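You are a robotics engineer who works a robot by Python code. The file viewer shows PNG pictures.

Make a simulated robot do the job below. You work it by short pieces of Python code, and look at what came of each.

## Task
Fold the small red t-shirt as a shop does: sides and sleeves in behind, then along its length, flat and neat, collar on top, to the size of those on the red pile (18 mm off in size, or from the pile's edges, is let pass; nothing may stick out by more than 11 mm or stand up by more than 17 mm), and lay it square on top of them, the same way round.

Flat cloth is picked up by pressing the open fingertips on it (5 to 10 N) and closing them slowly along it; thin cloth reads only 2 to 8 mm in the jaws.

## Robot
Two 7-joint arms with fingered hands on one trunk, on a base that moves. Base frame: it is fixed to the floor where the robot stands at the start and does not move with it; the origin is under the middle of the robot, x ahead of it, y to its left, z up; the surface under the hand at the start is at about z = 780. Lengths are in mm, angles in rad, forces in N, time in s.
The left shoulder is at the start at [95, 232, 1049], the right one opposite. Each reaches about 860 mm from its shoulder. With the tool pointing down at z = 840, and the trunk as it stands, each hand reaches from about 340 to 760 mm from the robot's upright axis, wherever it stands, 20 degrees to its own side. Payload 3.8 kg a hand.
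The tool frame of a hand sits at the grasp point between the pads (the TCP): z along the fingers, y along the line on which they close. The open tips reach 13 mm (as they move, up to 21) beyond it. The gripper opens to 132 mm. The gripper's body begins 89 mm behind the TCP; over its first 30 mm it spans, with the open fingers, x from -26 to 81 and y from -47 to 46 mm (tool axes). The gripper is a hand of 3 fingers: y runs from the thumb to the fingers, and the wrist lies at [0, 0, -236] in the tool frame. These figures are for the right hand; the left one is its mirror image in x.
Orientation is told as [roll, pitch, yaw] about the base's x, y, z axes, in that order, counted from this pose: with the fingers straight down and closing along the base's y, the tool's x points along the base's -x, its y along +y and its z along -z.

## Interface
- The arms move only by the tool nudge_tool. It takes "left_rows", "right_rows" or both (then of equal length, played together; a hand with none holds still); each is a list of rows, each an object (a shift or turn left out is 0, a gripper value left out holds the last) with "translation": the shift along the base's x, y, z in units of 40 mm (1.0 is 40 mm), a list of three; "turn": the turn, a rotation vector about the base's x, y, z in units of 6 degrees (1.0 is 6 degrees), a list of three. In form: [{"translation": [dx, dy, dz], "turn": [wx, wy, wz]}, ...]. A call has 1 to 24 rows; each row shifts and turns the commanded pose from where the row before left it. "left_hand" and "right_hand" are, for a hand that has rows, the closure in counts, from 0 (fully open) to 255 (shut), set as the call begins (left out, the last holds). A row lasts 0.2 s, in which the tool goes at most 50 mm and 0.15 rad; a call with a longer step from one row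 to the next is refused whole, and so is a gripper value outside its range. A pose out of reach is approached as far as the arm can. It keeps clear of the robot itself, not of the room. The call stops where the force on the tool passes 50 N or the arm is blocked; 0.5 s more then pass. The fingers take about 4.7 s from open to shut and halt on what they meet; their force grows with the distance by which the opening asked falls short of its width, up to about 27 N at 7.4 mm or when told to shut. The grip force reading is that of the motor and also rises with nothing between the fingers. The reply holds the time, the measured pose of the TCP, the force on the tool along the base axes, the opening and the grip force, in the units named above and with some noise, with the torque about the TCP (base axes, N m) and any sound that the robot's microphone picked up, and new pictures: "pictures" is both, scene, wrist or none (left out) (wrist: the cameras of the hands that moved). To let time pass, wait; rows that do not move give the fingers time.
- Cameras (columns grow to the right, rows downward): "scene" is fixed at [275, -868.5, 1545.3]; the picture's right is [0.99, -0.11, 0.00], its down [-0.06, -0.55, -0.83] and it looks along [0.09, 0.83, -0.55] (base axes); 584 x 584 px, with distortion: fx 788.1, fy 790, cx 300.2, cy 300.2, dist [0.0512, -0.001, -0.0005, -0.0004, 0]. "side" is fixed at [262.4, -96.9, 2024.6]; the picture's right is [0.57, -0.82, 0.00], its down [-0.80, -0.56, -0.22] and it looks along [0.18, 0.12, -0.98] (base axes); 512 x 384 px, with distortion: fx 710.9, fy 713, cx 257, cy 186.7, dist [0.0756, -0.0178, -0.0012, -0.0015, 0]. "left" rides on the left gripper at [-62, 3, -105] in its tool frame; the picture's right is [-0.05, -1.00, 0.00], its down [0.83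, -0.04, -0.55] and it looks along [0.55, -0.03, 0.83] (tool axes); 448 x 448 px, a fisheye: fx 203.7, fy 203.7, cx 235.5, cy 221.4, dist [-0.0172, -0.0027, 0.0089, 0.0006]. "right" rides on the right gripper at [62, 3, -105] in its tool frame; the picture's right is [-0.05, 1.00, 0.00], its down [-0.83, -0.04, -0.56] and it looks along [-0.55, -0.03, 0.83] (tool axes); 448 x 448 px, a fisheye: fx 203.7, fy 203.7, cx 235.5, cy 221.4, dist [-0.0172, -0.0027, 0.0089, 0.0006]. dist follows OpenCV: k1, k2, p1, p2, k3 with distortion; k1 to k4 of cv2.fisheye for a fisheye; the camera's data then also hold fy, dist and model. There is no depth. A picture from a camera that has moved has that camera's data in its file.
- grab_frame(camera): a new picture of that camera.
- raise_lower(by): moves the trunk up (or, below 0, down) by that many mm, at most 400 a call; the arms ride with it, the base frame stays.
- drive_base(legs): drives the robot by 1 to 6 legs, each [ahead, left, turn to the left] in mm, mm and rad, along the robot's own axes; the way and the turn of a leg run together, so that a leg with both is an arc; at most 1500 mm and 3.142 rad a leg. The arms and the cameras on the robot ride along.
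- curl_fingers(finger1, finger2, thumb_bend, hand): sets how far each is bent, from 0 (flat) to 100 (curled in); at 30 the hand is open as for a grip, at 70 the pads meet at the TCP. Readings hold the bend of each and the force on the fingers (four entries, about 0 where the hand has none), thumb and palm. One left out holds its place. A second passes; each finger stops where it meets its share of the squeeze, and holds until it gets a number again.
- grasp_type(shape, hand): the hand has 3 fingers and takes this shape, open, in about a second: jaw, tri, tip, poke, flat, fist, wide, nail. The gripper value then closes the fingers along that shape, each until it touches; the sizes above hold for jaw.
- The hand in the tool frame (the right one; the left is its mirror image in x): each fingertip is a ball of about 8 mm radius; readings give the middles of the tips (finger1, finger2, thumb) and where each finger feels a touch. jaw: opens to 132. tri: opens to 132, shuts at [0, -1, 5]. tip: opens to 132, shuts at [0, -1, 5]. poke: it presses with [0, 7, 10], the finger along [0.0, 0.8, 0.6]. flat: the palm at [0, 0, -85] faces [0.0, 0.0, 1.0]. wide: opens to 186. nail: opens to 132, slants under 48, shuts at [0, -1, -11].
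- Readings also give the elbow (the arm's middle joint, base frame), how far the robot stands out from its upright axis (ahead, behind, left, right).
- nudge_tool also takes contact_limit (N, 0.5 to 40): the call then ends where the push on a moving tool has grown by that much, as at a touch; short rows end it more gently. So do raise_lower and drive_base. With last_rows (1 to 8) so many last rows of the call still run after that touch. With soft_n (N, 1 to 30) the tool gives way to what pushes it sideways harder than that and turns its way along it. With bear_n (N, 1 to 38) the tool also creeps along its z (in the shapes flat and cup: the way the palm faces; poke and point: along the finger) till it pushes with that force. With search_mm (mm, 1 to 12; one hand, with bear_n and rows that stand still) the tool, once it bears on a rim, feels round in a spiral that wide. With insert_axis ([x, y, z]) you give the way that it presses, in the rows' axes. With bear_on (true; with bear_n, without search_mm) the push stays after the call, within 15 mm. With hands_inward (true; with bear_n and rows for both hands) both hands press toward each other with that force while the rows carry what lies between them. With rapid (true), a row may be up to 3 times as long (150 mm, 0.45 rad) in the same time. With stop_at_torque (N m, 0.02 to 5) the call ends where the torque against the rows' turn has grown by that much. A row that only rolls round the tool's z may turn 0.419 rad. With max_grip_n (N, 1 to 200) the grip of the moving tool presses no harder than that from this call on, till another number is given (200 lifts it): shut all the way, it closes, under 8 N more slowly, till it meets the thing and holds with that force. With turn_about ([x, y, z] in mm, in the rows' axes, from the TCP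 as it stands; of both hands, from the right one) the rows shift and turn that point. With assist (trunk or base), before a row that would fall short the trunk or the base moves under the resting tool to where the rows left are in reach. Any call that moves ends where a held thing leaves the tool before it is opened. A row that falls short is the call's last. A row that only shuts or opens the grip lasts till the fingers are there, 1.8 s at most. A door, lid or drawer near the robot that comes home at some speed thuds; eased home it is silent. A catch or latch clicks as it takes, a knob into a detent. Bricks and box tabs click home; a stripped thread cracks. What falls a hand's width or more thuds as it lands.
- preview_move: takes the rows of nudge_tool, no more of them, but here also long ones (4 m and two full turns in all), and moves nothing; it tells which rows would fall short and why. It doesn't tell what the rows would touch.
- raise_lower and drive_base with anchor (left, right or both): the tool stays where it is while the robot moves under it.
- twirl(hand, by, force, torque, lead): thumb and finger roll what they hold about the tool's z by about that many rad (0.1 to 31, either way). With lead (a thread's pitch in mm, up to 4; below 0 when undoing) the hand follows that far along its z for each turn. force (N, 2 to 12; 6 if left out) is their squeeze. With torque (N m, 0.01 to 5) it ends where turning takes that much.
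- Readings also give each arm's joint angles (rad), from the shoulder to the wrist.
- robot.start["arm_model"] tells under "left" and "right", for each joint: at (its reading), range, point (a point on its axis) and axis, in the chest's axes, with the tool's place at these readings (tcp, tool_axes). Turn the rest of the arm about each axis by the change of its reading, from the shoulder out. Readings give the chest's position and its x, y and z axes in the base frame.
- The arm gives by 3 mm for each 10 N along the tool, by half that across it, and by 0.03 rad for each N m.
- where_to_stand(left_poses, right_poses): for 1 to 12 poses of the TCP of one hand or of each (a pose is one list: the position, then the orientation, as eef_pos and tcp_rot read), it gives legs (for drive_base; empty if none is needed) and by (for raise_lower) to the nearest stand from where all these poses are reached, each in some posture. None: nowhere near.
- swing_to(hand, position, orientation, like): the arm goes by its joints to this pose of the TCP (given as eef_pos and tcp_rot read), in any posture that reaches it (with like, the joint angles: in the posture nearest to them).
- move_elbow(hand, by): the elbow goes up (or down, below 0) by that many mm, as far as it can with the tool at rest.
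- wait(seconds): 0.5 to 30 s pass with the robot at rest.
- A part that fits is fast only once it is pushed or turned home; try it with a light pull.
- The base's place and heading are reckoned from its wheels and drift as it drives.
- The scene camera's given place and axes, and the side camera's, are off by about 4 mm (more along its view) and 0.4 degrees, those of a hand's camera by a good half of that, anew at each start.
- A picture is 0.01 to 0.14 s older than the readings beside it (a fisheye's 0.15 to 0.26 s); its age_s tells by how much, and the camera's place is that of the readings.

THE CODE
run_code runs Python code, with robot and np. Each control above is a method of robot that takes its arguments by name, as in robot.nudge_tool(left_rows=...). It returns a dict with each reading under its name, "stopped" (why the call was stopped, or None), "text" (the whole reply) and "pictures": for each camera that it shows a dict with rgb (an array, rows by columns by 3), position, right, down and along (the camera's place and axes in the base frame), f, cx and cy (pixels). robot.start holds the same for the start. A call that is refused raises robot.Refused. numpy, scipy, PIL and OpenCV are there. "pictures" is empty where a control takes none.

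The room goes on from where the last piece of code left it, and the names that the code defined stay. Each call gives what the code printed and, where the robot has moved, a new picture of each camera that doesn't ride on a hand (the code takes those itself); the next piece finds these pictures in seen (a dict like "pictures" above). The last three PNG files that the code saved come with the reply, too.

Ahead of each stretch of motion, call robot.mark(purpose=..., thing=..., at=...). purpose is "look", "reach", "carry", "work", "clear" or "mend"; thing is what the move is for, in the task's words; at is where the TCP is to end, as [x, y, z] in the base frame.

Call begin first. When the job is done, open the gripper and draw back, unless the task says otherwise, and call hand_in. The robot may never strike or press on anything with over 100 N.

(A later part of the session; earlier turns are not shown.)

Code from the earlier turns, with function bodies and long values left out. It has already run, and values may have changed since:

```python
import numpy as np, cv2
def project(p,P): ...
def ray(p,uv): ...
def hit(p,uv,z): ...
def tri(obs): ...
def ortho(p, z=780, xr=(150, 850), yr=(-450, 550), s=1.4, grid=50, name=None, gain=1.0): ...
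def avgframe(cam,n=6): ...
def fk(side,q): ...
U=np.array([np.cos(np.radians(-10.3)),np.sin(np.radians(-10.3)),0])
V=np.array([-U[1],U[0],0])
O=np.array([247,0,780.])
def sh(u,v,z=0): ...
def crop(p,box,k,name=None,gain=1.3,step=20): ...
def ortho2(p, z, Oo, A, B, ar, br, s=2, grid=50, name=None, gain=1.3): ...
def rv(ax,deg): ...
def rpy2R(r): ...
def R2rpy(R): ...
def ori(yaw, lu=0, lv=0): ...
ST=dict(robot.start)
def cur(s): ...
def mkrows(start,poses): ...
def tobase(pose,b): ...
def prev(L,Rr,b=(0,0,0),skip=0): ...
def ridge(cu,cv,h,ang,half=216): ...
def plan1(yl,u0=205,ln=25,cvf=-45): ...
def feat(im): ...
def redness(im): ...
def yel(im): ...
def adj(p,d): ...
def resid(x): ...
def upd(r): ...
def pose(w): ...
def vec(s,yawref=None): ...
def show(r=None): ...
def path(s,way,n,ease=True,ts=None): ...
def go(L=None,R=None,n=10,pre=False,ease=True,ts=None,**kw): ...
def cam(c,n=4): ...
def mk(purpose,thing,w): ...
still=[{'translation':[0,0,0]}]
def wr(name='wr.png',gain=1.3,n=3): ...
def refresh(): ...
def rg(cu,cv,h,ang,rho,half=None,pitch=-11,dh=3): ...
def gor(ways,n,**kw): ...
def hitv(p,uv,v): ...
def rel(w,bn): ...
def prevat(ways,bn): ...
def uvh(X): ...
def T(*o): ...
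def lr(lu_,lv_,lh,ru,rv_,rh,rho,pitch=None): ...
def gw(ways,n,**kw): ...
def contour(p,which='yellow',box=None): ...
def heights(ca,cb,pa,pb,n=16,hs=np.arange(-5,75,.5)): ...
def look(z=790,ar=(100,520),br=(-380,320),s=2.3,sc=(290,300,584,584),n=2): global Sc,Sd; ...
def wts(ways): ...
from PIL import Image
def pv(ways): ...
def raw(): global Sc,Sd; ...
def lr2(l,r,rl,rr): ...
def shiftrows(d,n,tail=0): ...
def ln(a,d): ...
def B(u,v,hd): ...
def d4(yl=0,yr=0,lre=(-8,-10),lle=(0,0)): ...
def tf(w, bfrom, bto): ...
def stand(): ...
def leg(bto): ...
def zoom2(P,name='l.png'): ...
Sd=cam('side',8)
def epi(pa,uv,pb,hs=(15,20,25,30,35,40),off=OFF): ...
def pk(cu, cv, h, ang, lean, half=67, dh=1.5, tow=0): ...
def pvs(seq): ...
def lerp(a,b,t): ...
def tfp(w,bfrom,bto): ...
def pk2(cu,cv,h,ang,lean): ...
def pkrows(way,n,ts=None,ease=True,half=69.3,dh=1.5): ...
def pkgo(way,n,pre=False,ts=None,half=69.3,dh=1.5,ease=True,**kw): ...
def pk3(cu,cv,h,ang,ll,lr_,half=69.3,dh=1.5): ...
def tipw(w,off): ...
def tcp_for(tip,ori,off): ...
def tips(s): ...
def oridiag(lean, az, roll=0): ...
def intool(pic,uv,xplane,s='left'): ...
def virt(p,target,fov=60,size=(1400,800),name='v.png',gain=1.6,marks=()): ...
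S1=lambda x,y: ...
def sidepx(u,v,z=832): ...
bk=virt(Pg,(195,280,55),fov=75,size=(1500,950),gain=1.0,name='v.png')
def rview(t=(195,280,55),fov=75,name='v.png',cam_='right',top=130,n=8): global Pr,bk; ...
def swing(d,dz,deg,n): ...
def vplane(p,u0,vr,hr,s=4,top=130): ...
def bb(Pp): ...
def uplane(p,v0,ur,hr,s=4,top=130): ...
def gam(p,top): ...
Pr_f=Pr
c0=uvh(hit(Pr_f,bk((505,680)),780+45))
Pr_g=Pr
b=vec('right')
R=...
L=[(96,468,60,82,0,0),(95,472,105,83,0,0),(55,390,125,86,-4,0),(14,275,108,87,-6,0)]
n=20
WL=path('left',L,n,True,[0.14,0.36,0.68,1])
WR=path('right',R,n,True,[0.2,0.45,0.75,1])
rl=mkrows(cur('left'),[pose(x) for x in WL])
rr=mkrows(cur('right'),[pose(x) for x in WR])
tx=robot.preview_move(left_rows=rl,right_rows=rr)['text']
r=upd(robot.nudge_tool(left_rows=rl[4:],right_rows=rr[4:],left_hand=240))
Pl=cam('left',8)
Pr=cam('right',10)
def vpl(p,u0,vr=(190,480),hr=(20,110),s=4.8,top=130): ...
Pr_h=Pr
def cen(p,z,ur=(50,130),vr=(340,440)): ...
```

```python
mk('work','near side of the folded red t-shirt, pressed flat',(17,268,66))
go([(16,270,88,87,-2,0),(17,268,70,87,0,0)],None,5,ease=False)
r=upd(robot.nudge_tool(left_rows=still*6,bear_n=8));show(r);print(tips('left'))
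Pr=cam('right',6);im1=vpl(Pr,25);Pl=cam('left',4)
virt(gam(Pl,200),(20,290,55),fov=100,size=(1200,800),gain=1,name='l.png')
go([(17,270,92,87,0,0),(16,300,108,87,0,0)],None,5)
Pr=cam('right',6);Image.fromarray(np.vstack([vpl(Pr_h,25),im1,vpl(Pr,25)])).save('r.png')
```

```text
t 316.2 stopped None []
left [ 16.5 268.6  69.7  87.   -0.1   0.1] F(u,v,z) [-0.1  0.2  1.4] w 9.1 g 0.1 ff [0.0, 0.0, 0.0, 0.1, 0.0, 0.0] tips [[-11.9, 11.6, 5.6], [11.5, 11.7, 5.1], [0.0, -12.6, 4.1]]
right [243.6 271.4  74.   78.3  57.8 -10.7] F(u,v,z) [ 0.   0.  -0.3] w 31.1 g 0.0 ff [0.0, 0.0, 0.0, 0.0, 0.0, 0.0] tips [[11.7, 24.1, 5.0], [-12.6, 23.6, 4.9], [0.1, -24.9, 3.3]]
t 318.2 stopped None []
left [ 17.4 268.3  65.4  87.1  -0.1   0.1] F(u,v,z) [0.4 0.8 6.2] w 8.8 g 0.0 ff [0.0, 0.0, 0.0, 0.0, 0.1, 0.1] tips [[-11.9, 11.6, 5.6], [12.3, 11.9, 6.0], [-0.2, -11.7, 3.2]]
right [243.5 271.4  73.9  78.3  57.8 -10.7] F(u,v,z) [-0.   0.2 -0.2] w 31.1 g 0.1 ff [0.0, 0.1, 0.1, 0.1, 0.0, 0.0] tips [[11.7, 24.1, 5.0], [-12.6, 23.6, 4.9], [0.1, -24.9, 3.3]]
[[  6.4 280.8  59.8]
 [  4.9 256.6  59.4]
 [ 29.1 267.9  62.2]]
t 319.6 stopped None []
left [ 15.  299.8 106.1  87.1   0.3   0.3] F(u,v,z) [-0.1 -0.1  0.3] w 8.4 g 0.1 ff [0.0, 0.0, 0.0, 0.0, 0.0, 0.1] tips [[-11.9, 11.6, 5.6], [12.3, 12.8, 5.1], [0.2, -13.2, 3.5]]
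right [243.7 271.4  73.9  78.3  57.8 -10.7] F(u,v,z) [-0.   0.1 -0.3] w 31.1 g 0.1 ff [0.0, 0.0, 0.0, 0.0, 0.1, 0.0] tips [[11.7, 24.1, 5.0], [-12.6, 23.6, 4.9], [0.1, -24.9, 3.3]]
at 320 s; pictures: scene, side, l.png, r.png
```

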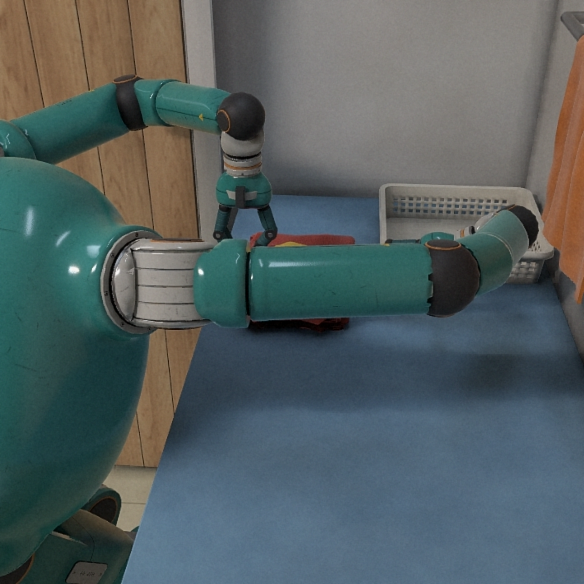

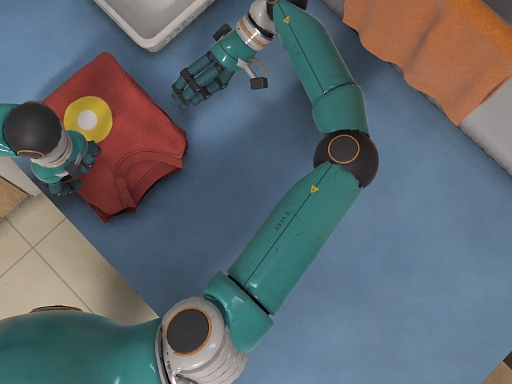

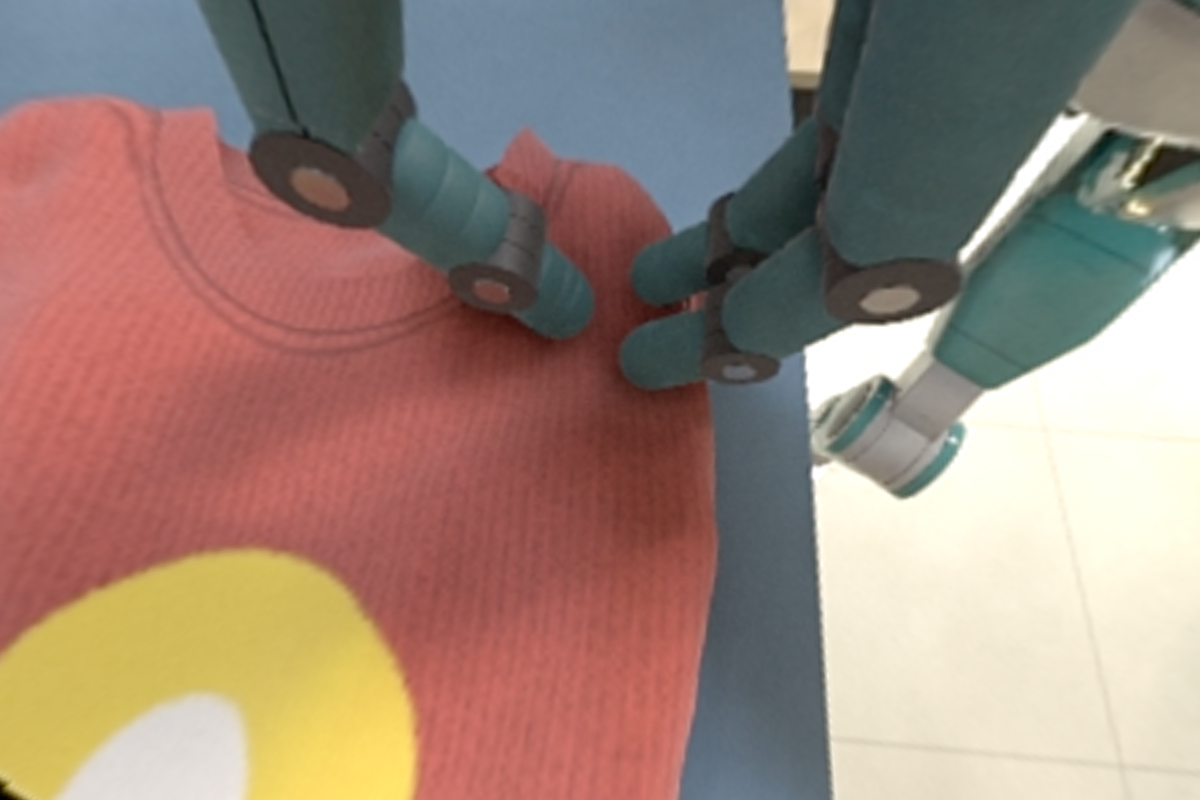

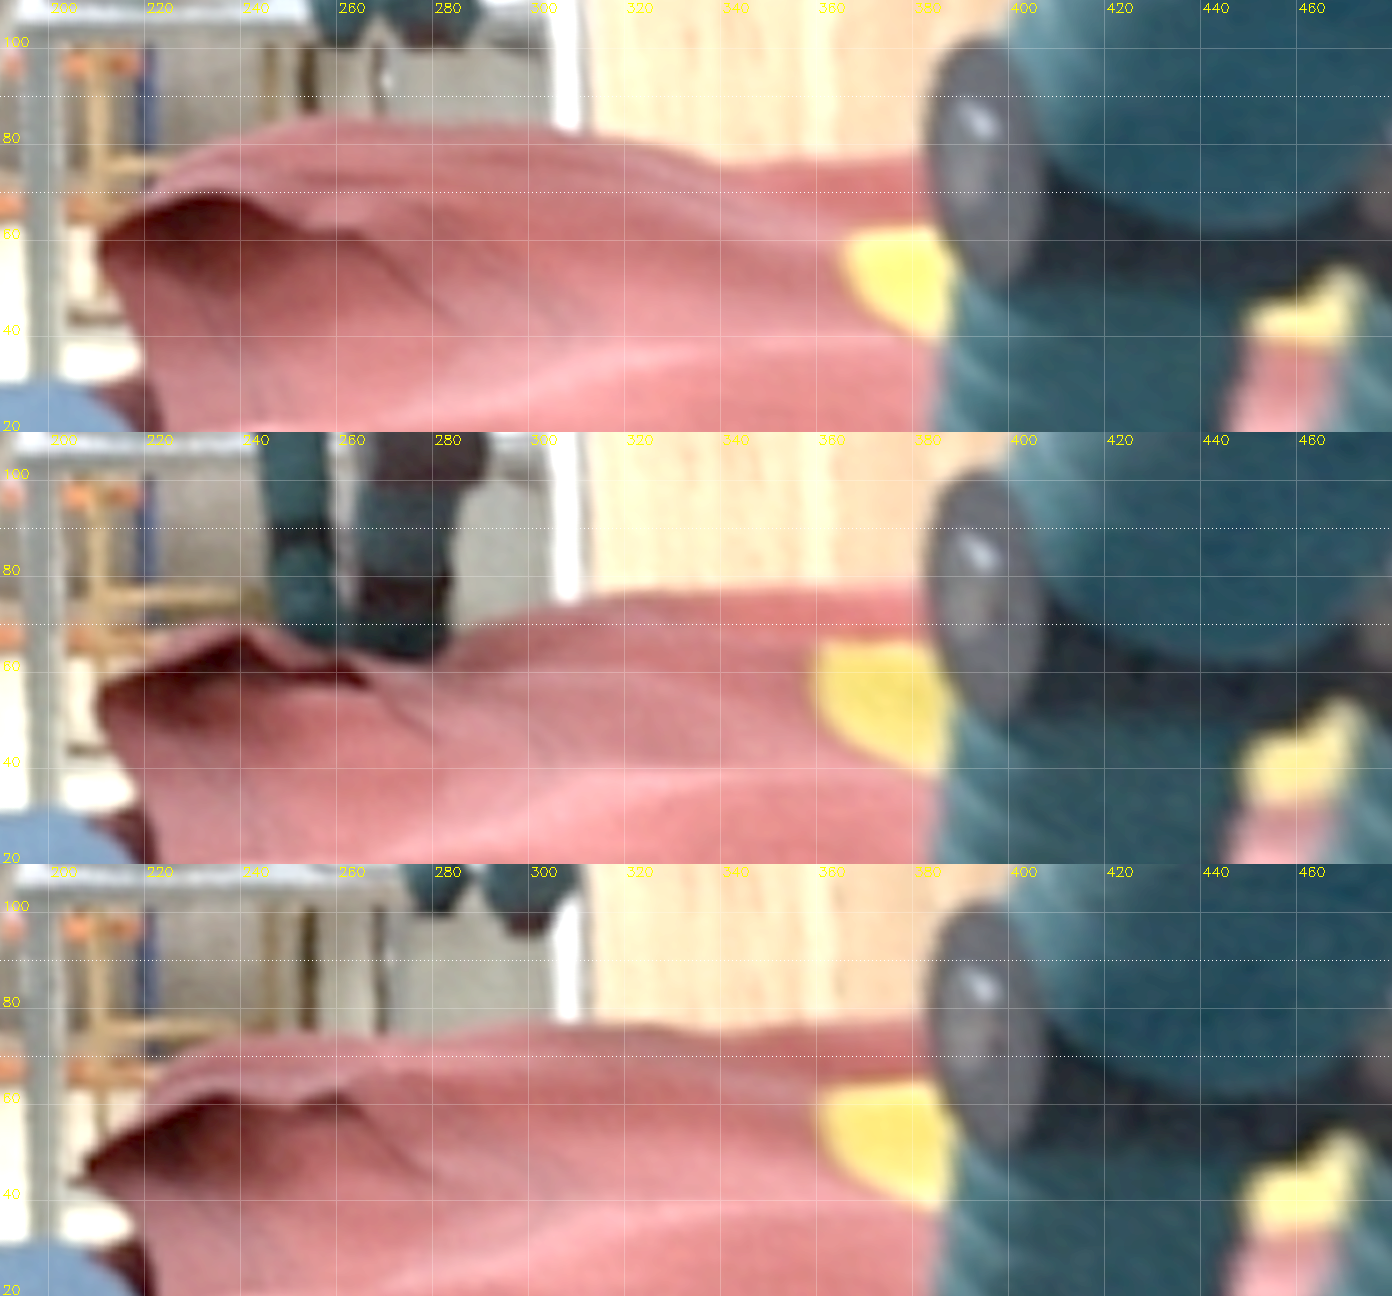

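```python
refresh()
def press(Lw,Rw,n=5,f=7):
    kw={}
    if Lw: kw['left_rows']=still*n
    if Rw: kw['right_rows']=still*n
    r=upd(robot.nudge_tool(bear_n=f,**kw))
    print([ (s,vec(s)[:3].round(1).tolist(),round(ST[s+'_contact_force'][2],1)) for s in('left','right')],r['stopped'])
R=[(232,280,118,82,32,-5),(192,290,118,87,2,0),(186,292,94,87,-7,0),(182,292,75,87,-8,0)]
L=[(15,303,106,87,0,0),(15,310,102,87,0,0),(15,312,86,87,0,0),(19,312,68.5,87,0,0)]
go(L,R,16,ts=[0.3,0.62,0.82,1],pre=True)
mk('work','sides of the folded red t-shirt, pressed flat',R[-1])
go(L,R,16,ts=[0.3,0.62,0.82,1],right_hand=245);press(1,1)
def hop(lw,rw,hl=98,hr=100):
    a=vec('left');b=vec('right')
    Lh=[(a[0],a[1]+3,hl-6,*a[3:]),((a[0]+lw[0])/2-2,(a[1]+lw[1])/2,hl+2,*lw[3:]),(lw[0]-4,lw[1]-1,hl-10,*lw[3:]),lw] if lw else None
    Rh=[(b[0],b[1]+3,hr-6,*b[3:]),((b[0]+rw[0])/2+2,(b[1]+rw[1])/2,hr+2,*rw[3:]),(rw[0]+5,rw[1]-1,hr-8,*rw[3:]),rw] if rw else None
    WLh=path('left',Lh,8) if lw else None;WRh=path('right',Rh,8) if rw else None
    kw={}
    if lw: kw['left_rows']=mkrows(cur('left'),[pose(x) for x in WLh])
    if rw: kw['right_rows']=mkrows(cur('right'),[pose(x) for x in WRh])
    r=upd(robot.nudge_tool(**kw))
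    if r['stopped']: print(r['stopped'])
    press(lw,rw)
mk('work','sides of the folded red t-shirt, pressed flat',(184,338,74))
hop((21,356,68.5,87,0,0),(184,338,74,87,-8,0))
print(tips('left'),tips('right'))
P=wr()
look(z=832,ar=(-50,270),br=(170,510),s=3.4,sc=None)
```

```text
left_rows max step 6.724164527868066 0.1259925145519064
right_rows max step 13.46188702061615 7.509398473432535
every row is in reach
left fingertips at the last pose, as now bent (base frame): [[313.0, 319.0, 843.0], [307.0, 296.0, 843.0], [334.0, 302.0, 844.0]]
right fingertips at the last pose, as now bent (base frame): [[451.0, 249.0, 847.0], [457.0, 273.0, 848.0], [501.0, 250.0, 855.0]]
t 323.2 stopped None []
left [ 18.6 313.5  68.3  87.   -0.1   0.1] F(u,v,z) [-0.7 -0.   1.4] w 8.8 g 0.2 ff [0.0, 0.0, 0.0, 0.0, 0.1, 0.0] tips [[-11.9, 11.6, 5.6], [12.3, 12.8, 5.1], [0.2, -13.2, 3.5]]
right [180.2 292.6  75.7  87.   -7.7  -0.4] F(u,v,z) [0.2 0.6 0.4] w 4.5 g 0.1 ff [0.0, 0.0, 0.1, 0.0, 0.0, 0.1] tips [[12.7, 9.9, 6.2], [-11.8, 11.0, 4.6], [0.4, -11.8, 3.6]]
[('left', [18.9, 312.8, 64.5], 5.4), ('right', [181.2, 292.5, 68.0], 3.9)] None
[('left', [20.9, 356.4, 63.0], 6.9), ('right', [184.6, 337.6, 68.7], 4.4)] None
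[[ 10.1 369.   57.4]
 [  8.4 344.6  58.1]
 [ 34.1 355.6  58.7]] [[174.6 326.5  61.9]
 [175.4 350.2  62.5]
 [196.8 336.5  66.8]]
at 329 s; pictures: scene, side, wr.png, a.png
```

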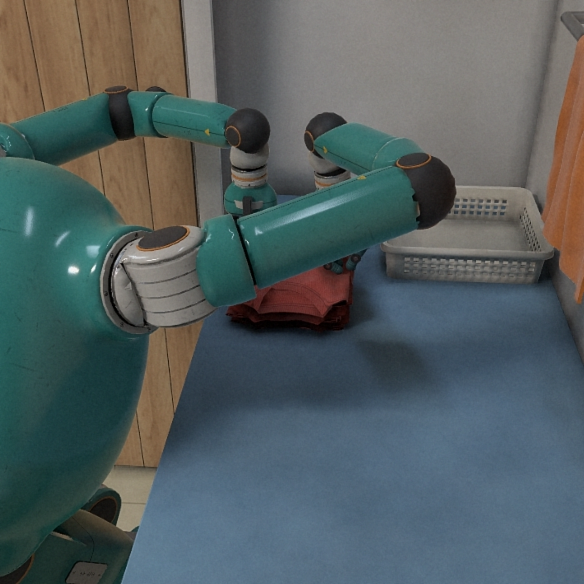

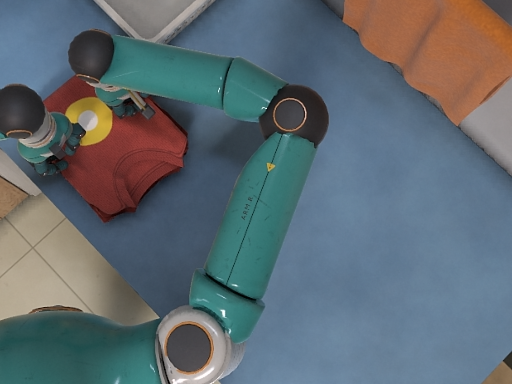

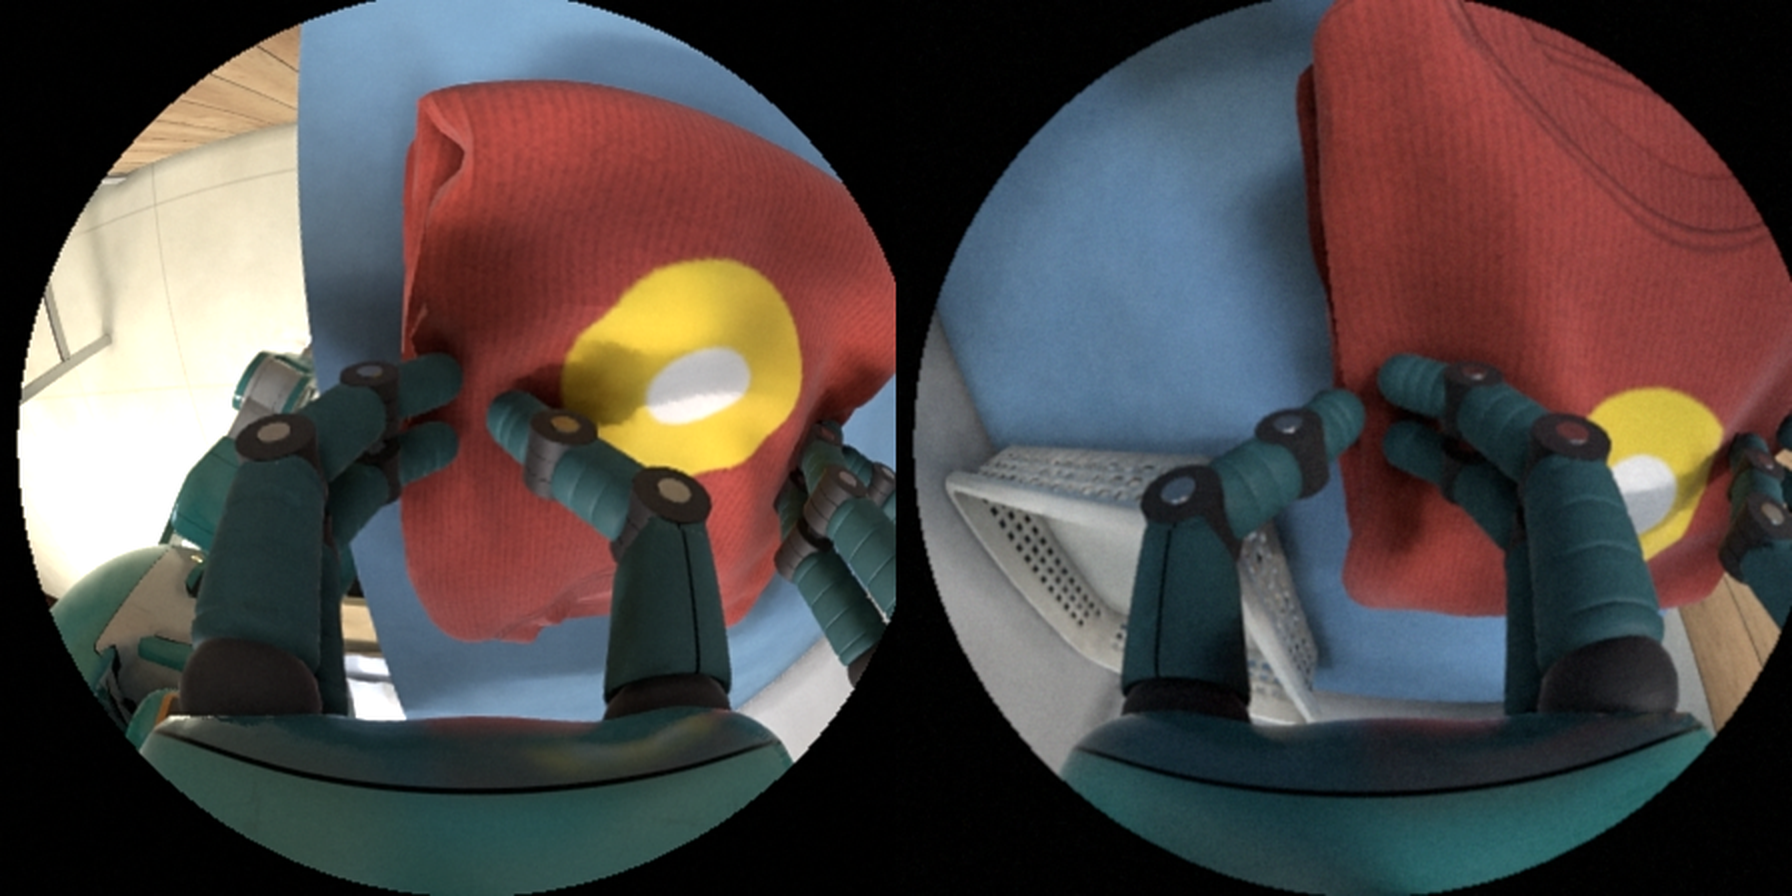

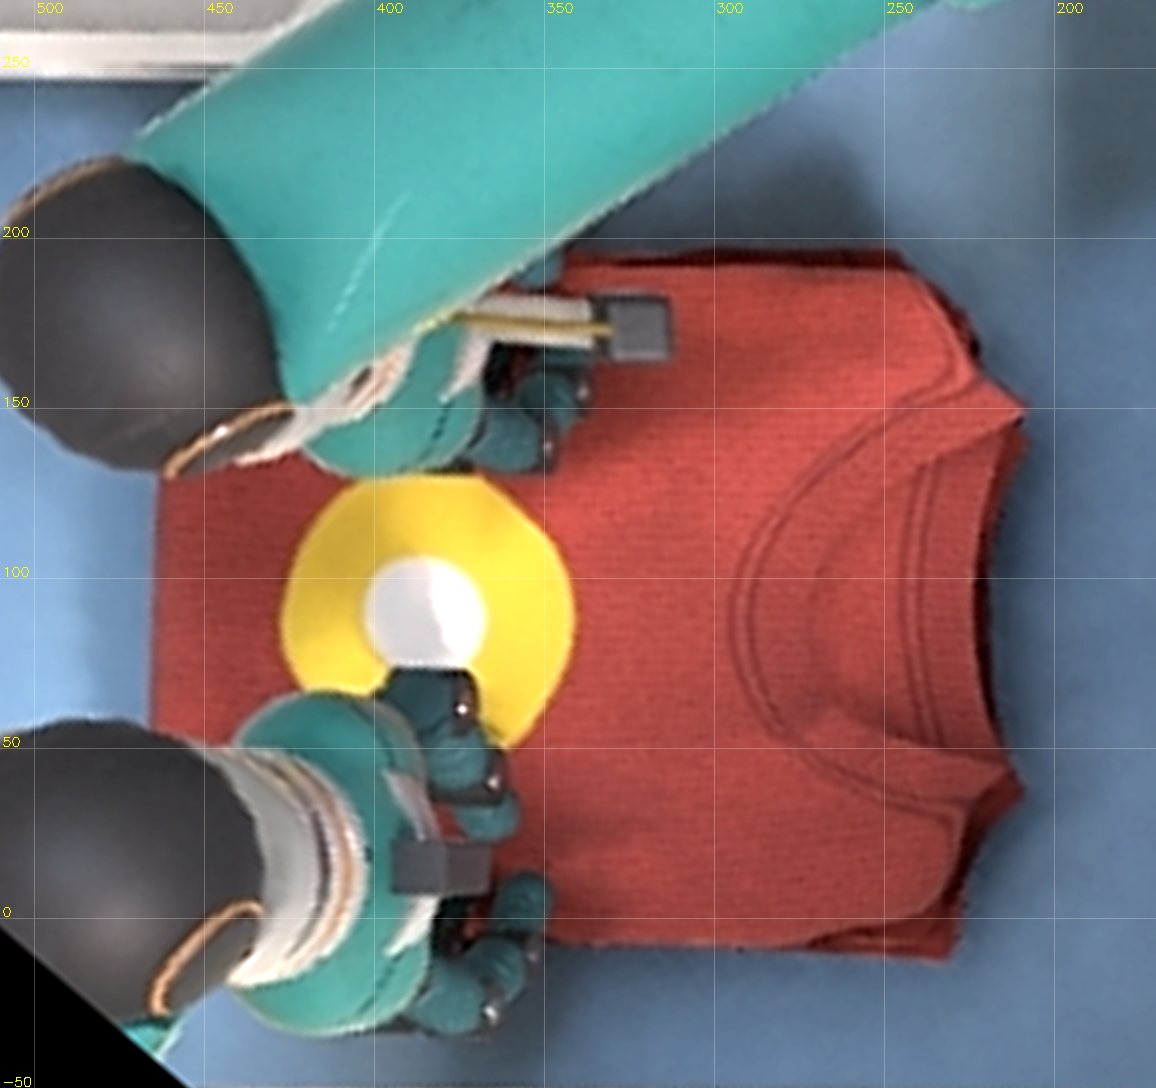

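```python
show()
look(z=832,ar=(-50,270),br=(170,510),s=3.0,sc=(150,250,450,500))
```

```text
left [ 20.9 356.4  63.   86.6  -0.3  -0.4] F(u,v,z) [-0.4  0.7  6.9] w 8.0 g 0.1 ff [0.0, 0.0, 0.0, 0.0, 0.0, 0.0] tips [[-11.9, 11.6, 5.6], [12.5, 11.8, 4.8], [0.0, -13.2, 4.4]]
right [184.6 337.6  68.7  87.   -8.   -0.1] F(u,v,z) [0.1 0.5 4.4] w 4.9 g 0.1 ff [0.0, 0.0, 0.1, 0.0, 0.0, 0.0] tips [[11.6, 10.3, 5.3], [-12.1, 10.6, 4.9], [0.4, -11.8, 3.6]]
at 329 s; pictures: a.png, s.png
```

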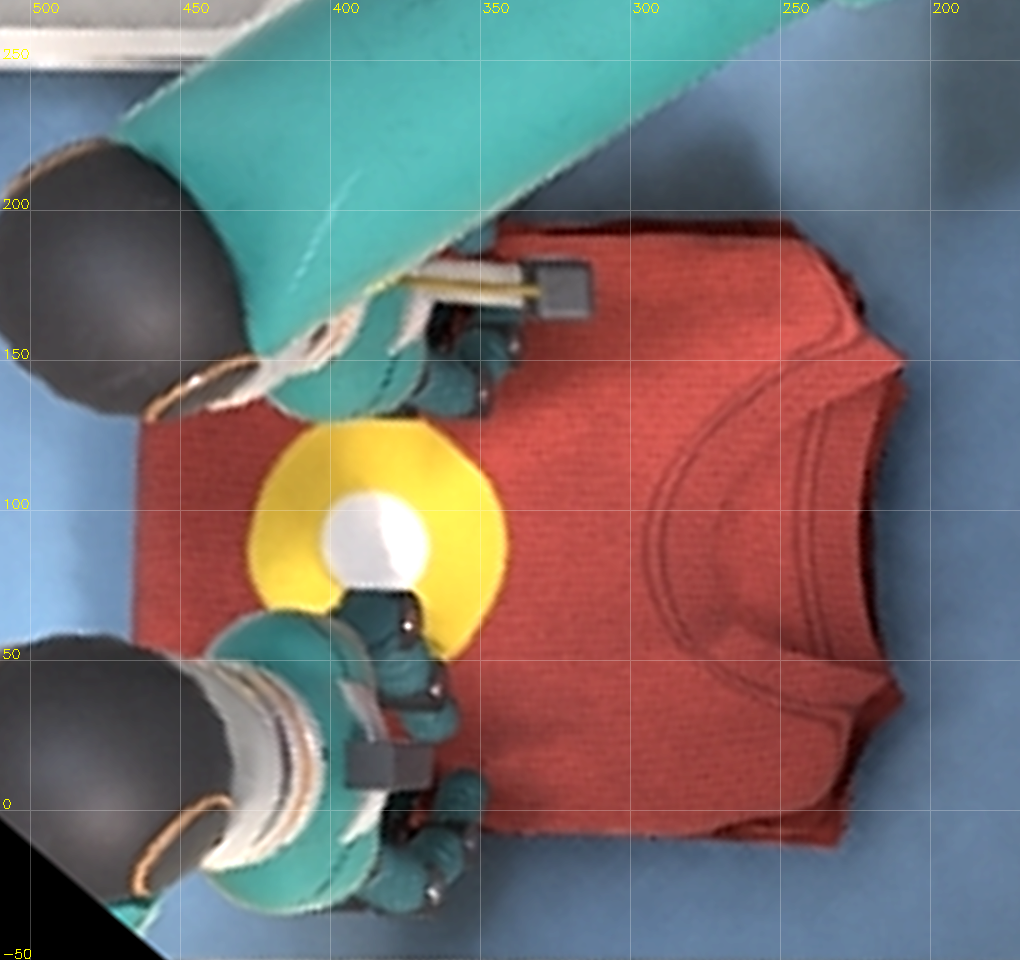

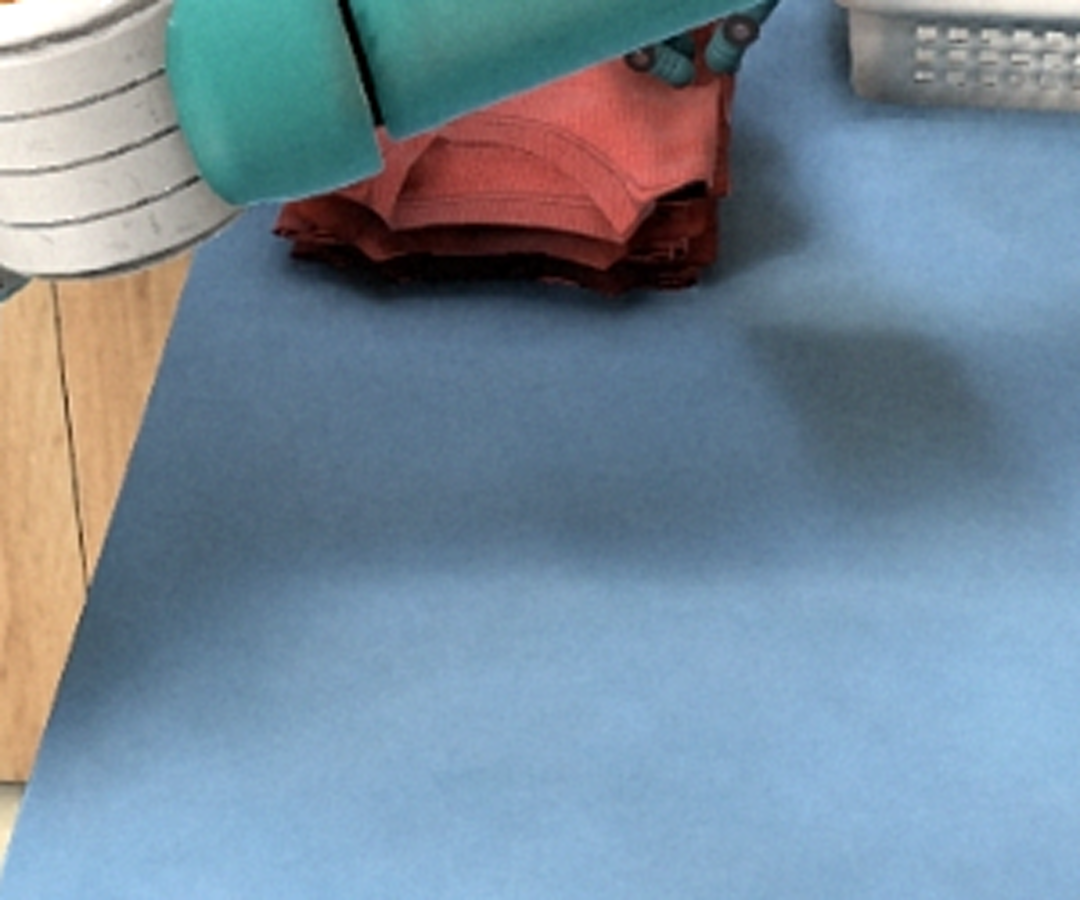

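```python
mk('work','folded red t-shirt: press its edges flat',(20,400,65))
hop((20,400,67,87,0,0),(185,383,73,87,-8,0))
show()
pl=cam('left',3);pr=cam('right',3)
from PIL import Image
im=np.concatenate([gam(pl,150)['rgb'],gam(pr,150)['rgb']],1)
Image.fromarray(cv2.resize(im,None,fx=1.5,fy=1.5,interpolation=cv2.INTER_CUBIC)).save('w.png')
```

```text
[('left', [19.6, 400.3, 63.5], 7.4), ('right', [185.5, 383.1, 68.3], 5.4)] None
left [ 19.6 400.3  63.5  87.1   0.1   0.1] F(u,v,z) [-0.4  0.6  7.4] w 7.0 g 0.0 ff [0.0, 0.0, 0.0, 0.0, 0.0, 0.0] tips [[-11.4, 12.9, 5.6], [12.0, 12.1, 6.0], [-0.4, -13.0, 3.7]]
right [185.5 383.1  68.3  87.1  -8.    0.3] F(u,v,z) [-0.7  0.2  5.4] w 4.9 g 0.0 ff [0.1, 0.0, 0.0, 0.1, 0.1, 0.0] tips [[11.6, 10.3, 5.3], [-11.4, 9.8, 5.3], [0.4, -11.8, 3.6]]
Traceback (most recent call last):
  File "code159", line 7, in <module>
    Image.fromarray(cv2.resize(im,None,fx=1.5,fy=1.5,interpolation=cv2.INTER_CUBIC)).save('w.png')
    ~~~~~~~~~~~~~~~^^^^^^^^^^^^^^^^^^^^^^^^^^^^^^^^^^^^^^^^^^^^^^^^^^^^^^^^^^^^^^^^^
TypeError: Cannot handle this data type: (1, 1, 3), <f4
at 333 s; pictures: scene, side
```

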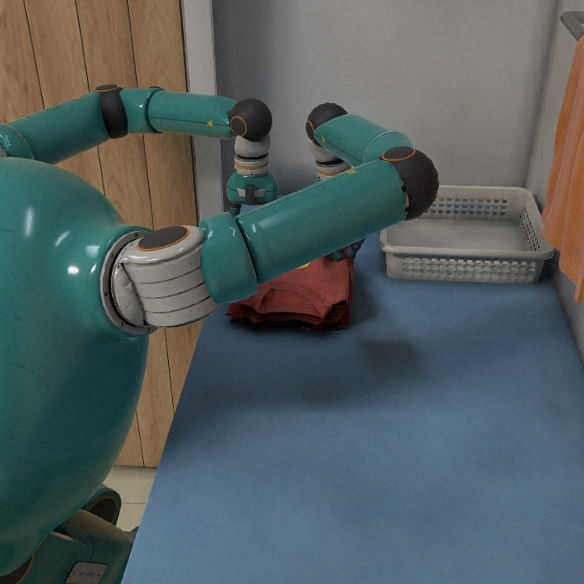

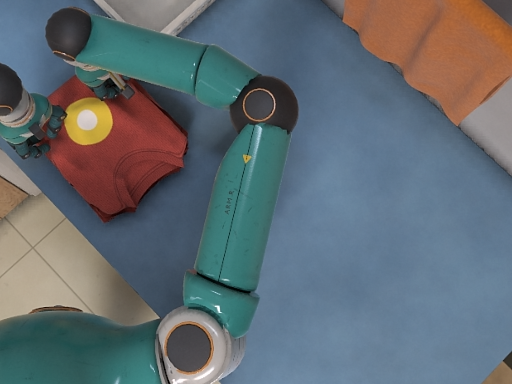

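```python
im=np.concatenate([gam(pl,150)['rgb'],gam(pr,150)['rgb']],1)
Image.fromarray(np.clip(cv2.resize(im,None,fx=1.6,fy=1.6,interpolation=cv2.INTER_CUBIC),0,255).astype(np.uint8)).save('w.png')
look(z=832,ar=(-50,270),br=(170,510),s=3.0,sc=None)
```

```text
at 333 s; pictures: w.png, a.png
```

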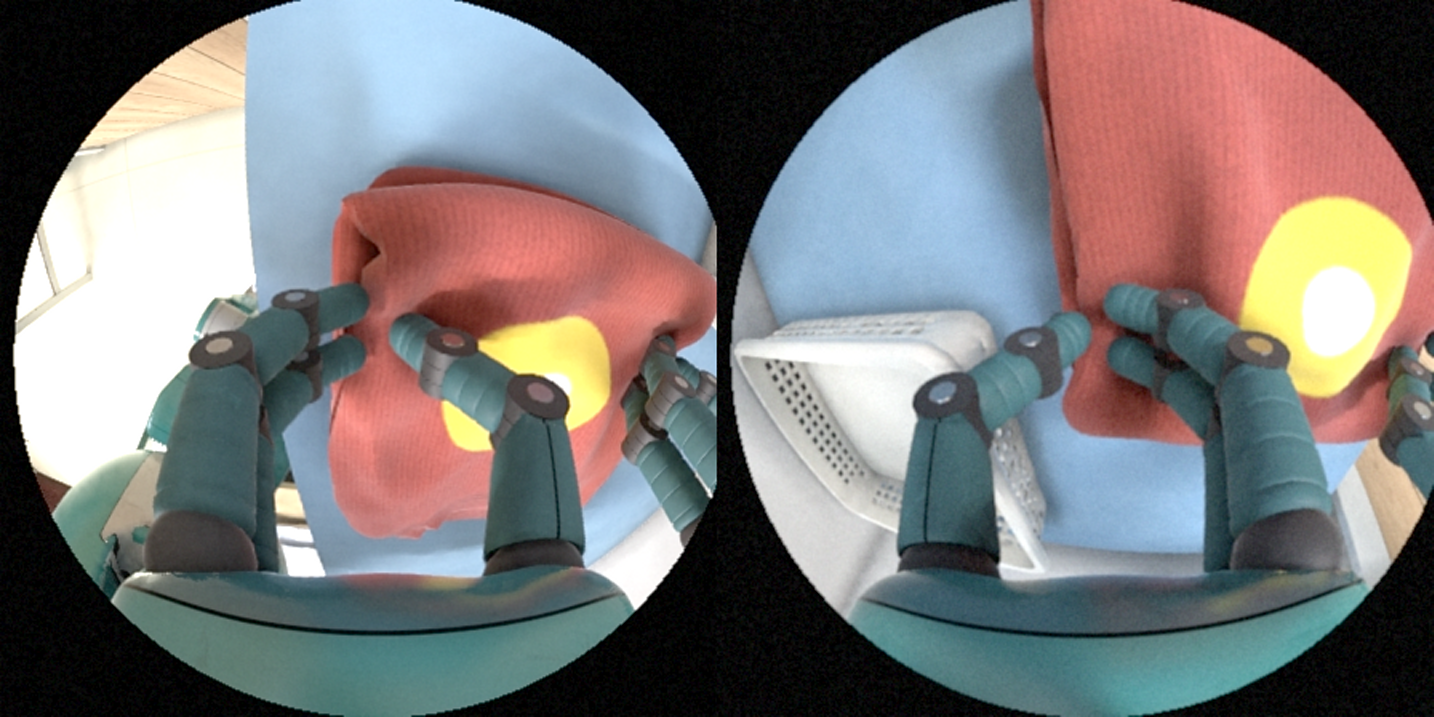

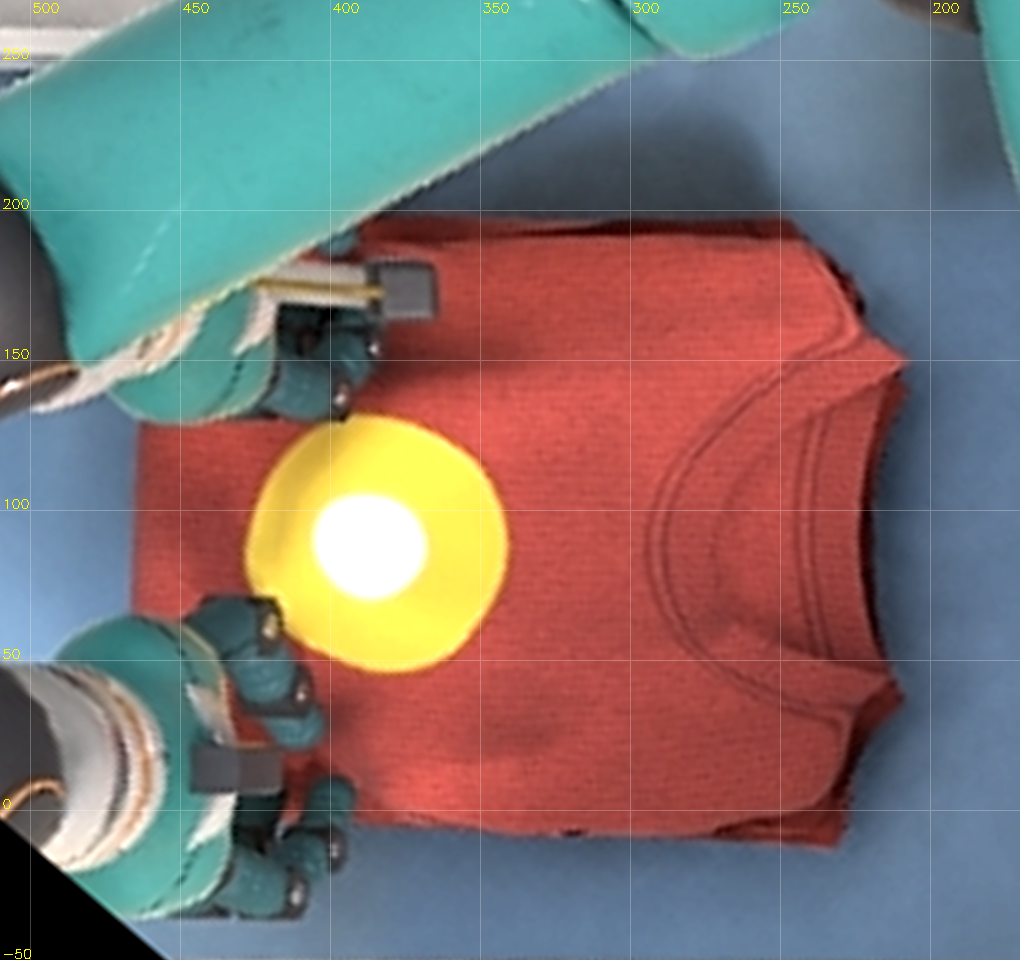

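```python
for px in((345,200),(378,248),(365,270),(385,170),(440,185)):
    print(px,[np.round(uvh(hit(pl,(px[0]/1.6,px[1]/1.6),780+h)),0).tolist() for h in (60,70,80)])
for px in((1065,405),(1080,430),(1180,442)):
    print(px,[np.round(uvh(hit(pr,(px[0]/1.6-448,px[1]/1.6),780+h)),0).tolist() for h in (60,70,80)])
```

```text
(345, 200) [[10.0, 450.0, 60.0], [11.0, 451.0, 70.0], [12.0, 452.0, 80.0]]
(378, 248) [[21.0, 433.0, 60.0], [21.0, 436.0, 70.0], [21.0, 439.0, 80.0]]
(365, 270) [[16.0, 425.0, 60.0], [17.0, 429.0, 70.0], [17.0, 432.0, 80.0]]
(385, 170) [[23.0, 460.0, 60.0], [23.0, 460.0, 70.0], [22.0, 460.0, 80.0]]
(440, 185) [[41.0, 456.0, 60.0], [39.0, 456.0, 70.0], [37.0, 457.0, 80.0]]
(1065, 405) [[205.0, 425.0, 60.0], [201.0, 416.0, 70.0], [198.0, 406.0, 80.0]]
(1080, 430) [[200.0, 442.0, 60.0], [197.0, 431.0, 70.0], [194.0, 420.0, 80.0]]
(1180, 442) [[149.0, 450.0, 60.0], [150.0, 439.0, 70.0], [152.0, 427.0, 80.0]]
at 333 s; pictures: none, as the robot has not moved
```

```python
mk('work','folded red t-shirt: press its fold corners flat',(23,433,65))
hop((24,433,67,87,0,0),(183,421,73,87,-8,0))
show()
def wpic(name='w.png',top=150):
    global pl,pr
    pl=cam('left',3);pr=cam('right',3)
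    im=np.concatenate([gam(pl,top)['rgb'],gam(pr,top)['rgb']],1)
    Image.fromarray(np.clip(cv2.resize(im,None,fx=1.6,fy=1.6,interpolation=cv2.INTER_CUBIC),0,255).astype(np.uint8)).save(name)
wpic()
look(z=832,ar=(-50,270),br=(170,510),s=3.0,sc=None)
```

```text
[('left', [23.8, 432.5, 63.2], 5.8), ('right', [183.8, 421.3, 67.1], 6.8)] None
left [ 23.8 432.5  63.2  87.1   0.2   0.1] F(u,v,z) [-0.6  1.   5.8] w 7.0 g 0.0 ff [0.0, 0.0, 0.0, 0.0, 0.1, 0.1] tips [[-11.4, 12.9, 5.6], [12.0, 12.1, 6.0], [-0.2, -13.5, 4.9]]
right [183.8 421.3  67.1  87.   -7.9  -0.2] F(u,v,z) [-0.2  0.1  6.8] w 5.6 g 0.1 ff [0.0, 0.0, 0.0, 0.0, 0.1, 0.0] tips [[11.6, 10.3, 5.3], [-12.4, 10.2, 5.5], [0.4, -11.8, 3.6]]
at 337 s; pictures: scene, side, w.png, a.png
```

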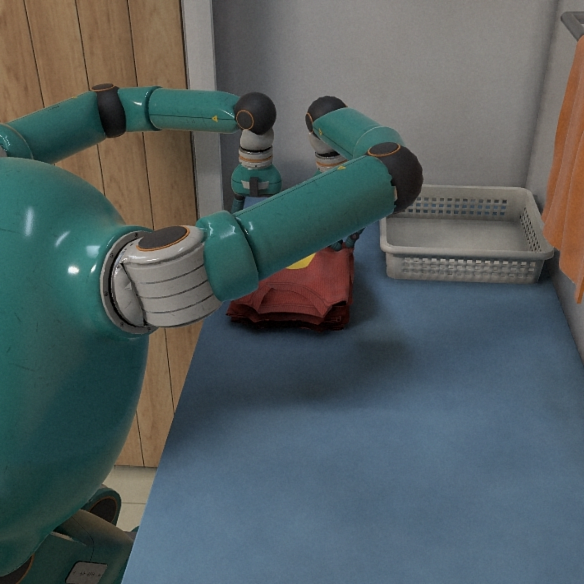

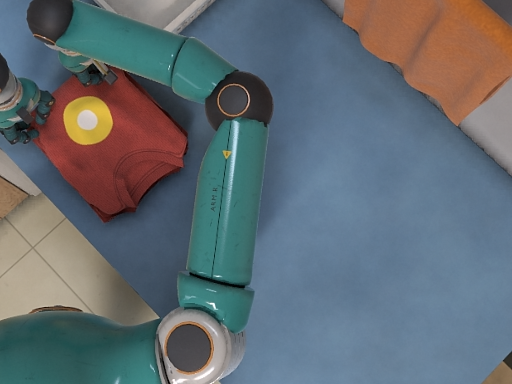

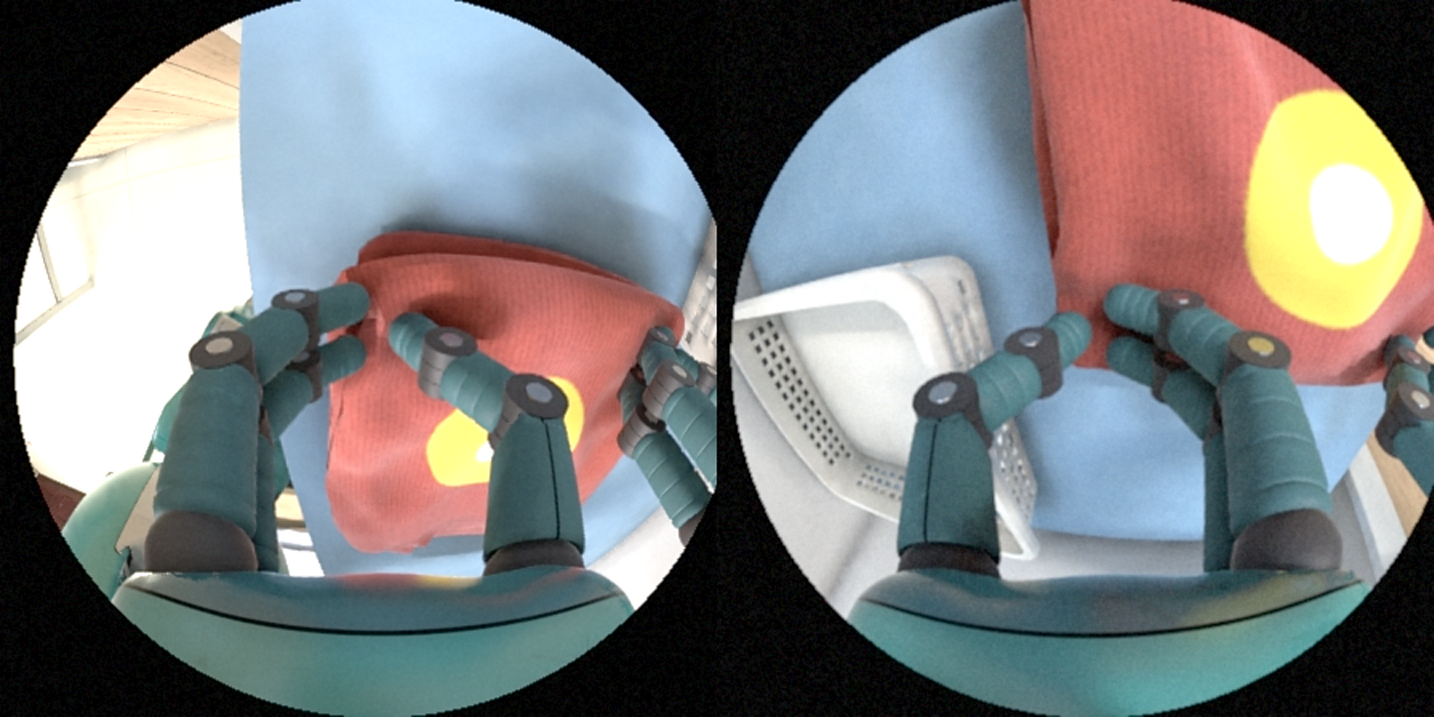

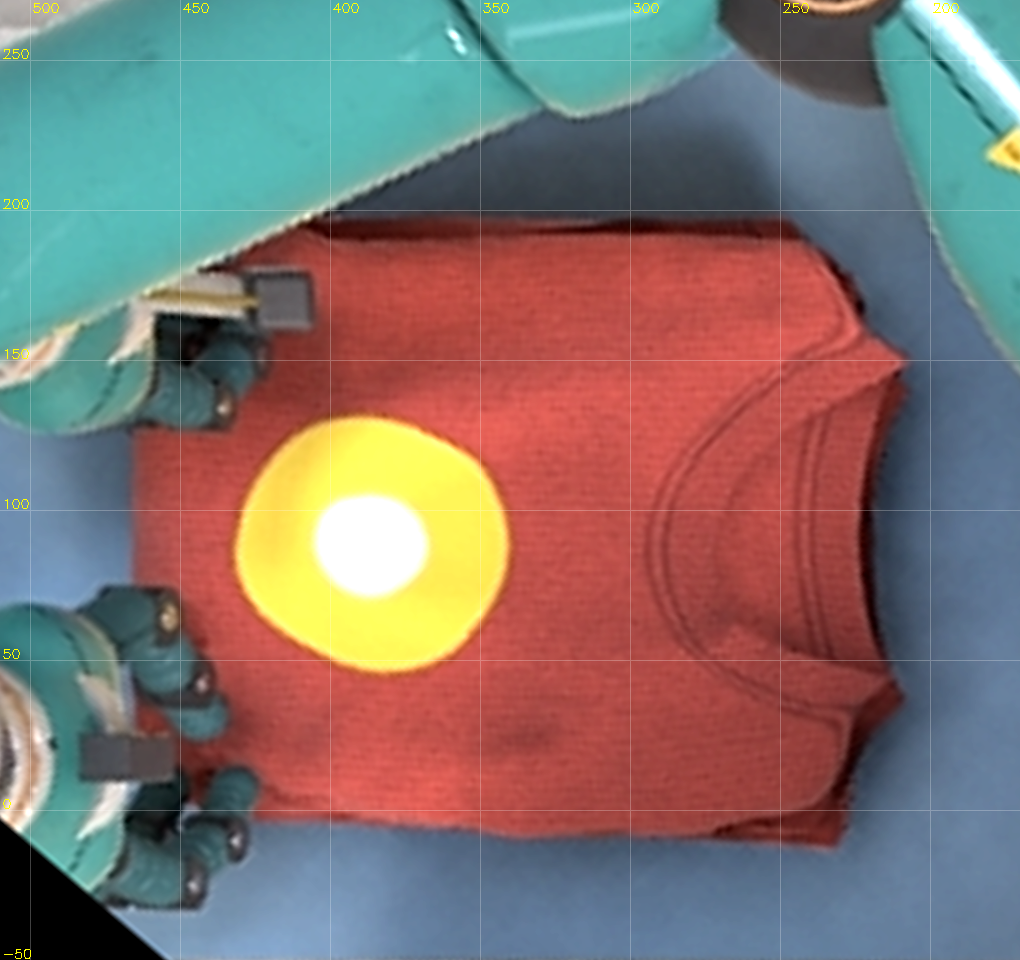

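```python
pl0,pr0=pl,pr
mk('clear','folded red t-shirt',(290,290,70))
go(L=[(23,434,90,87,0,0),(10,445,125,87,0,0),(-25,470,120,87,0,0)],R=[(184,421,95,87,-8,0),(215,385,130,87,-8,0),(270,310,115,87,-8,0),(295,285,75,87,-8,0)],n=12)
wpic()
look(z=832,ar=(-50,270),br=(170,510),s=3.0,sc=(200,200,400,360))
```

```text
t 339.7 stopped None []
left [-24.6 470.7 117.   87.1   0.2   0.2] F(u,v,z) [0.  0.3 0.7] w 7.3 g 0.0 ff [0.0, 0.1, 0.0, 0.0, 0.1, 0.0] tips [[-11.4, 12.9, 5.6], [12.0, 12.1, 6.0], [-0.2, -13.5, 4.9]]
right [295.2 284.7  72.3  87.   -8.1   0.1] F(u,v,z) [ 0.1  0.5 -0.2] w 4.9 g 0.0 ff [0.1, 0.0, 0.0, 0.0, 0.0, 0.1] tips [[12.1, 11.9, 4.9], [-11.7, 10.9, 6.2], [0.4, -11.8, 3.6]]
at 340 s; pictures: scene, side, w.png, a.png, s.png
```

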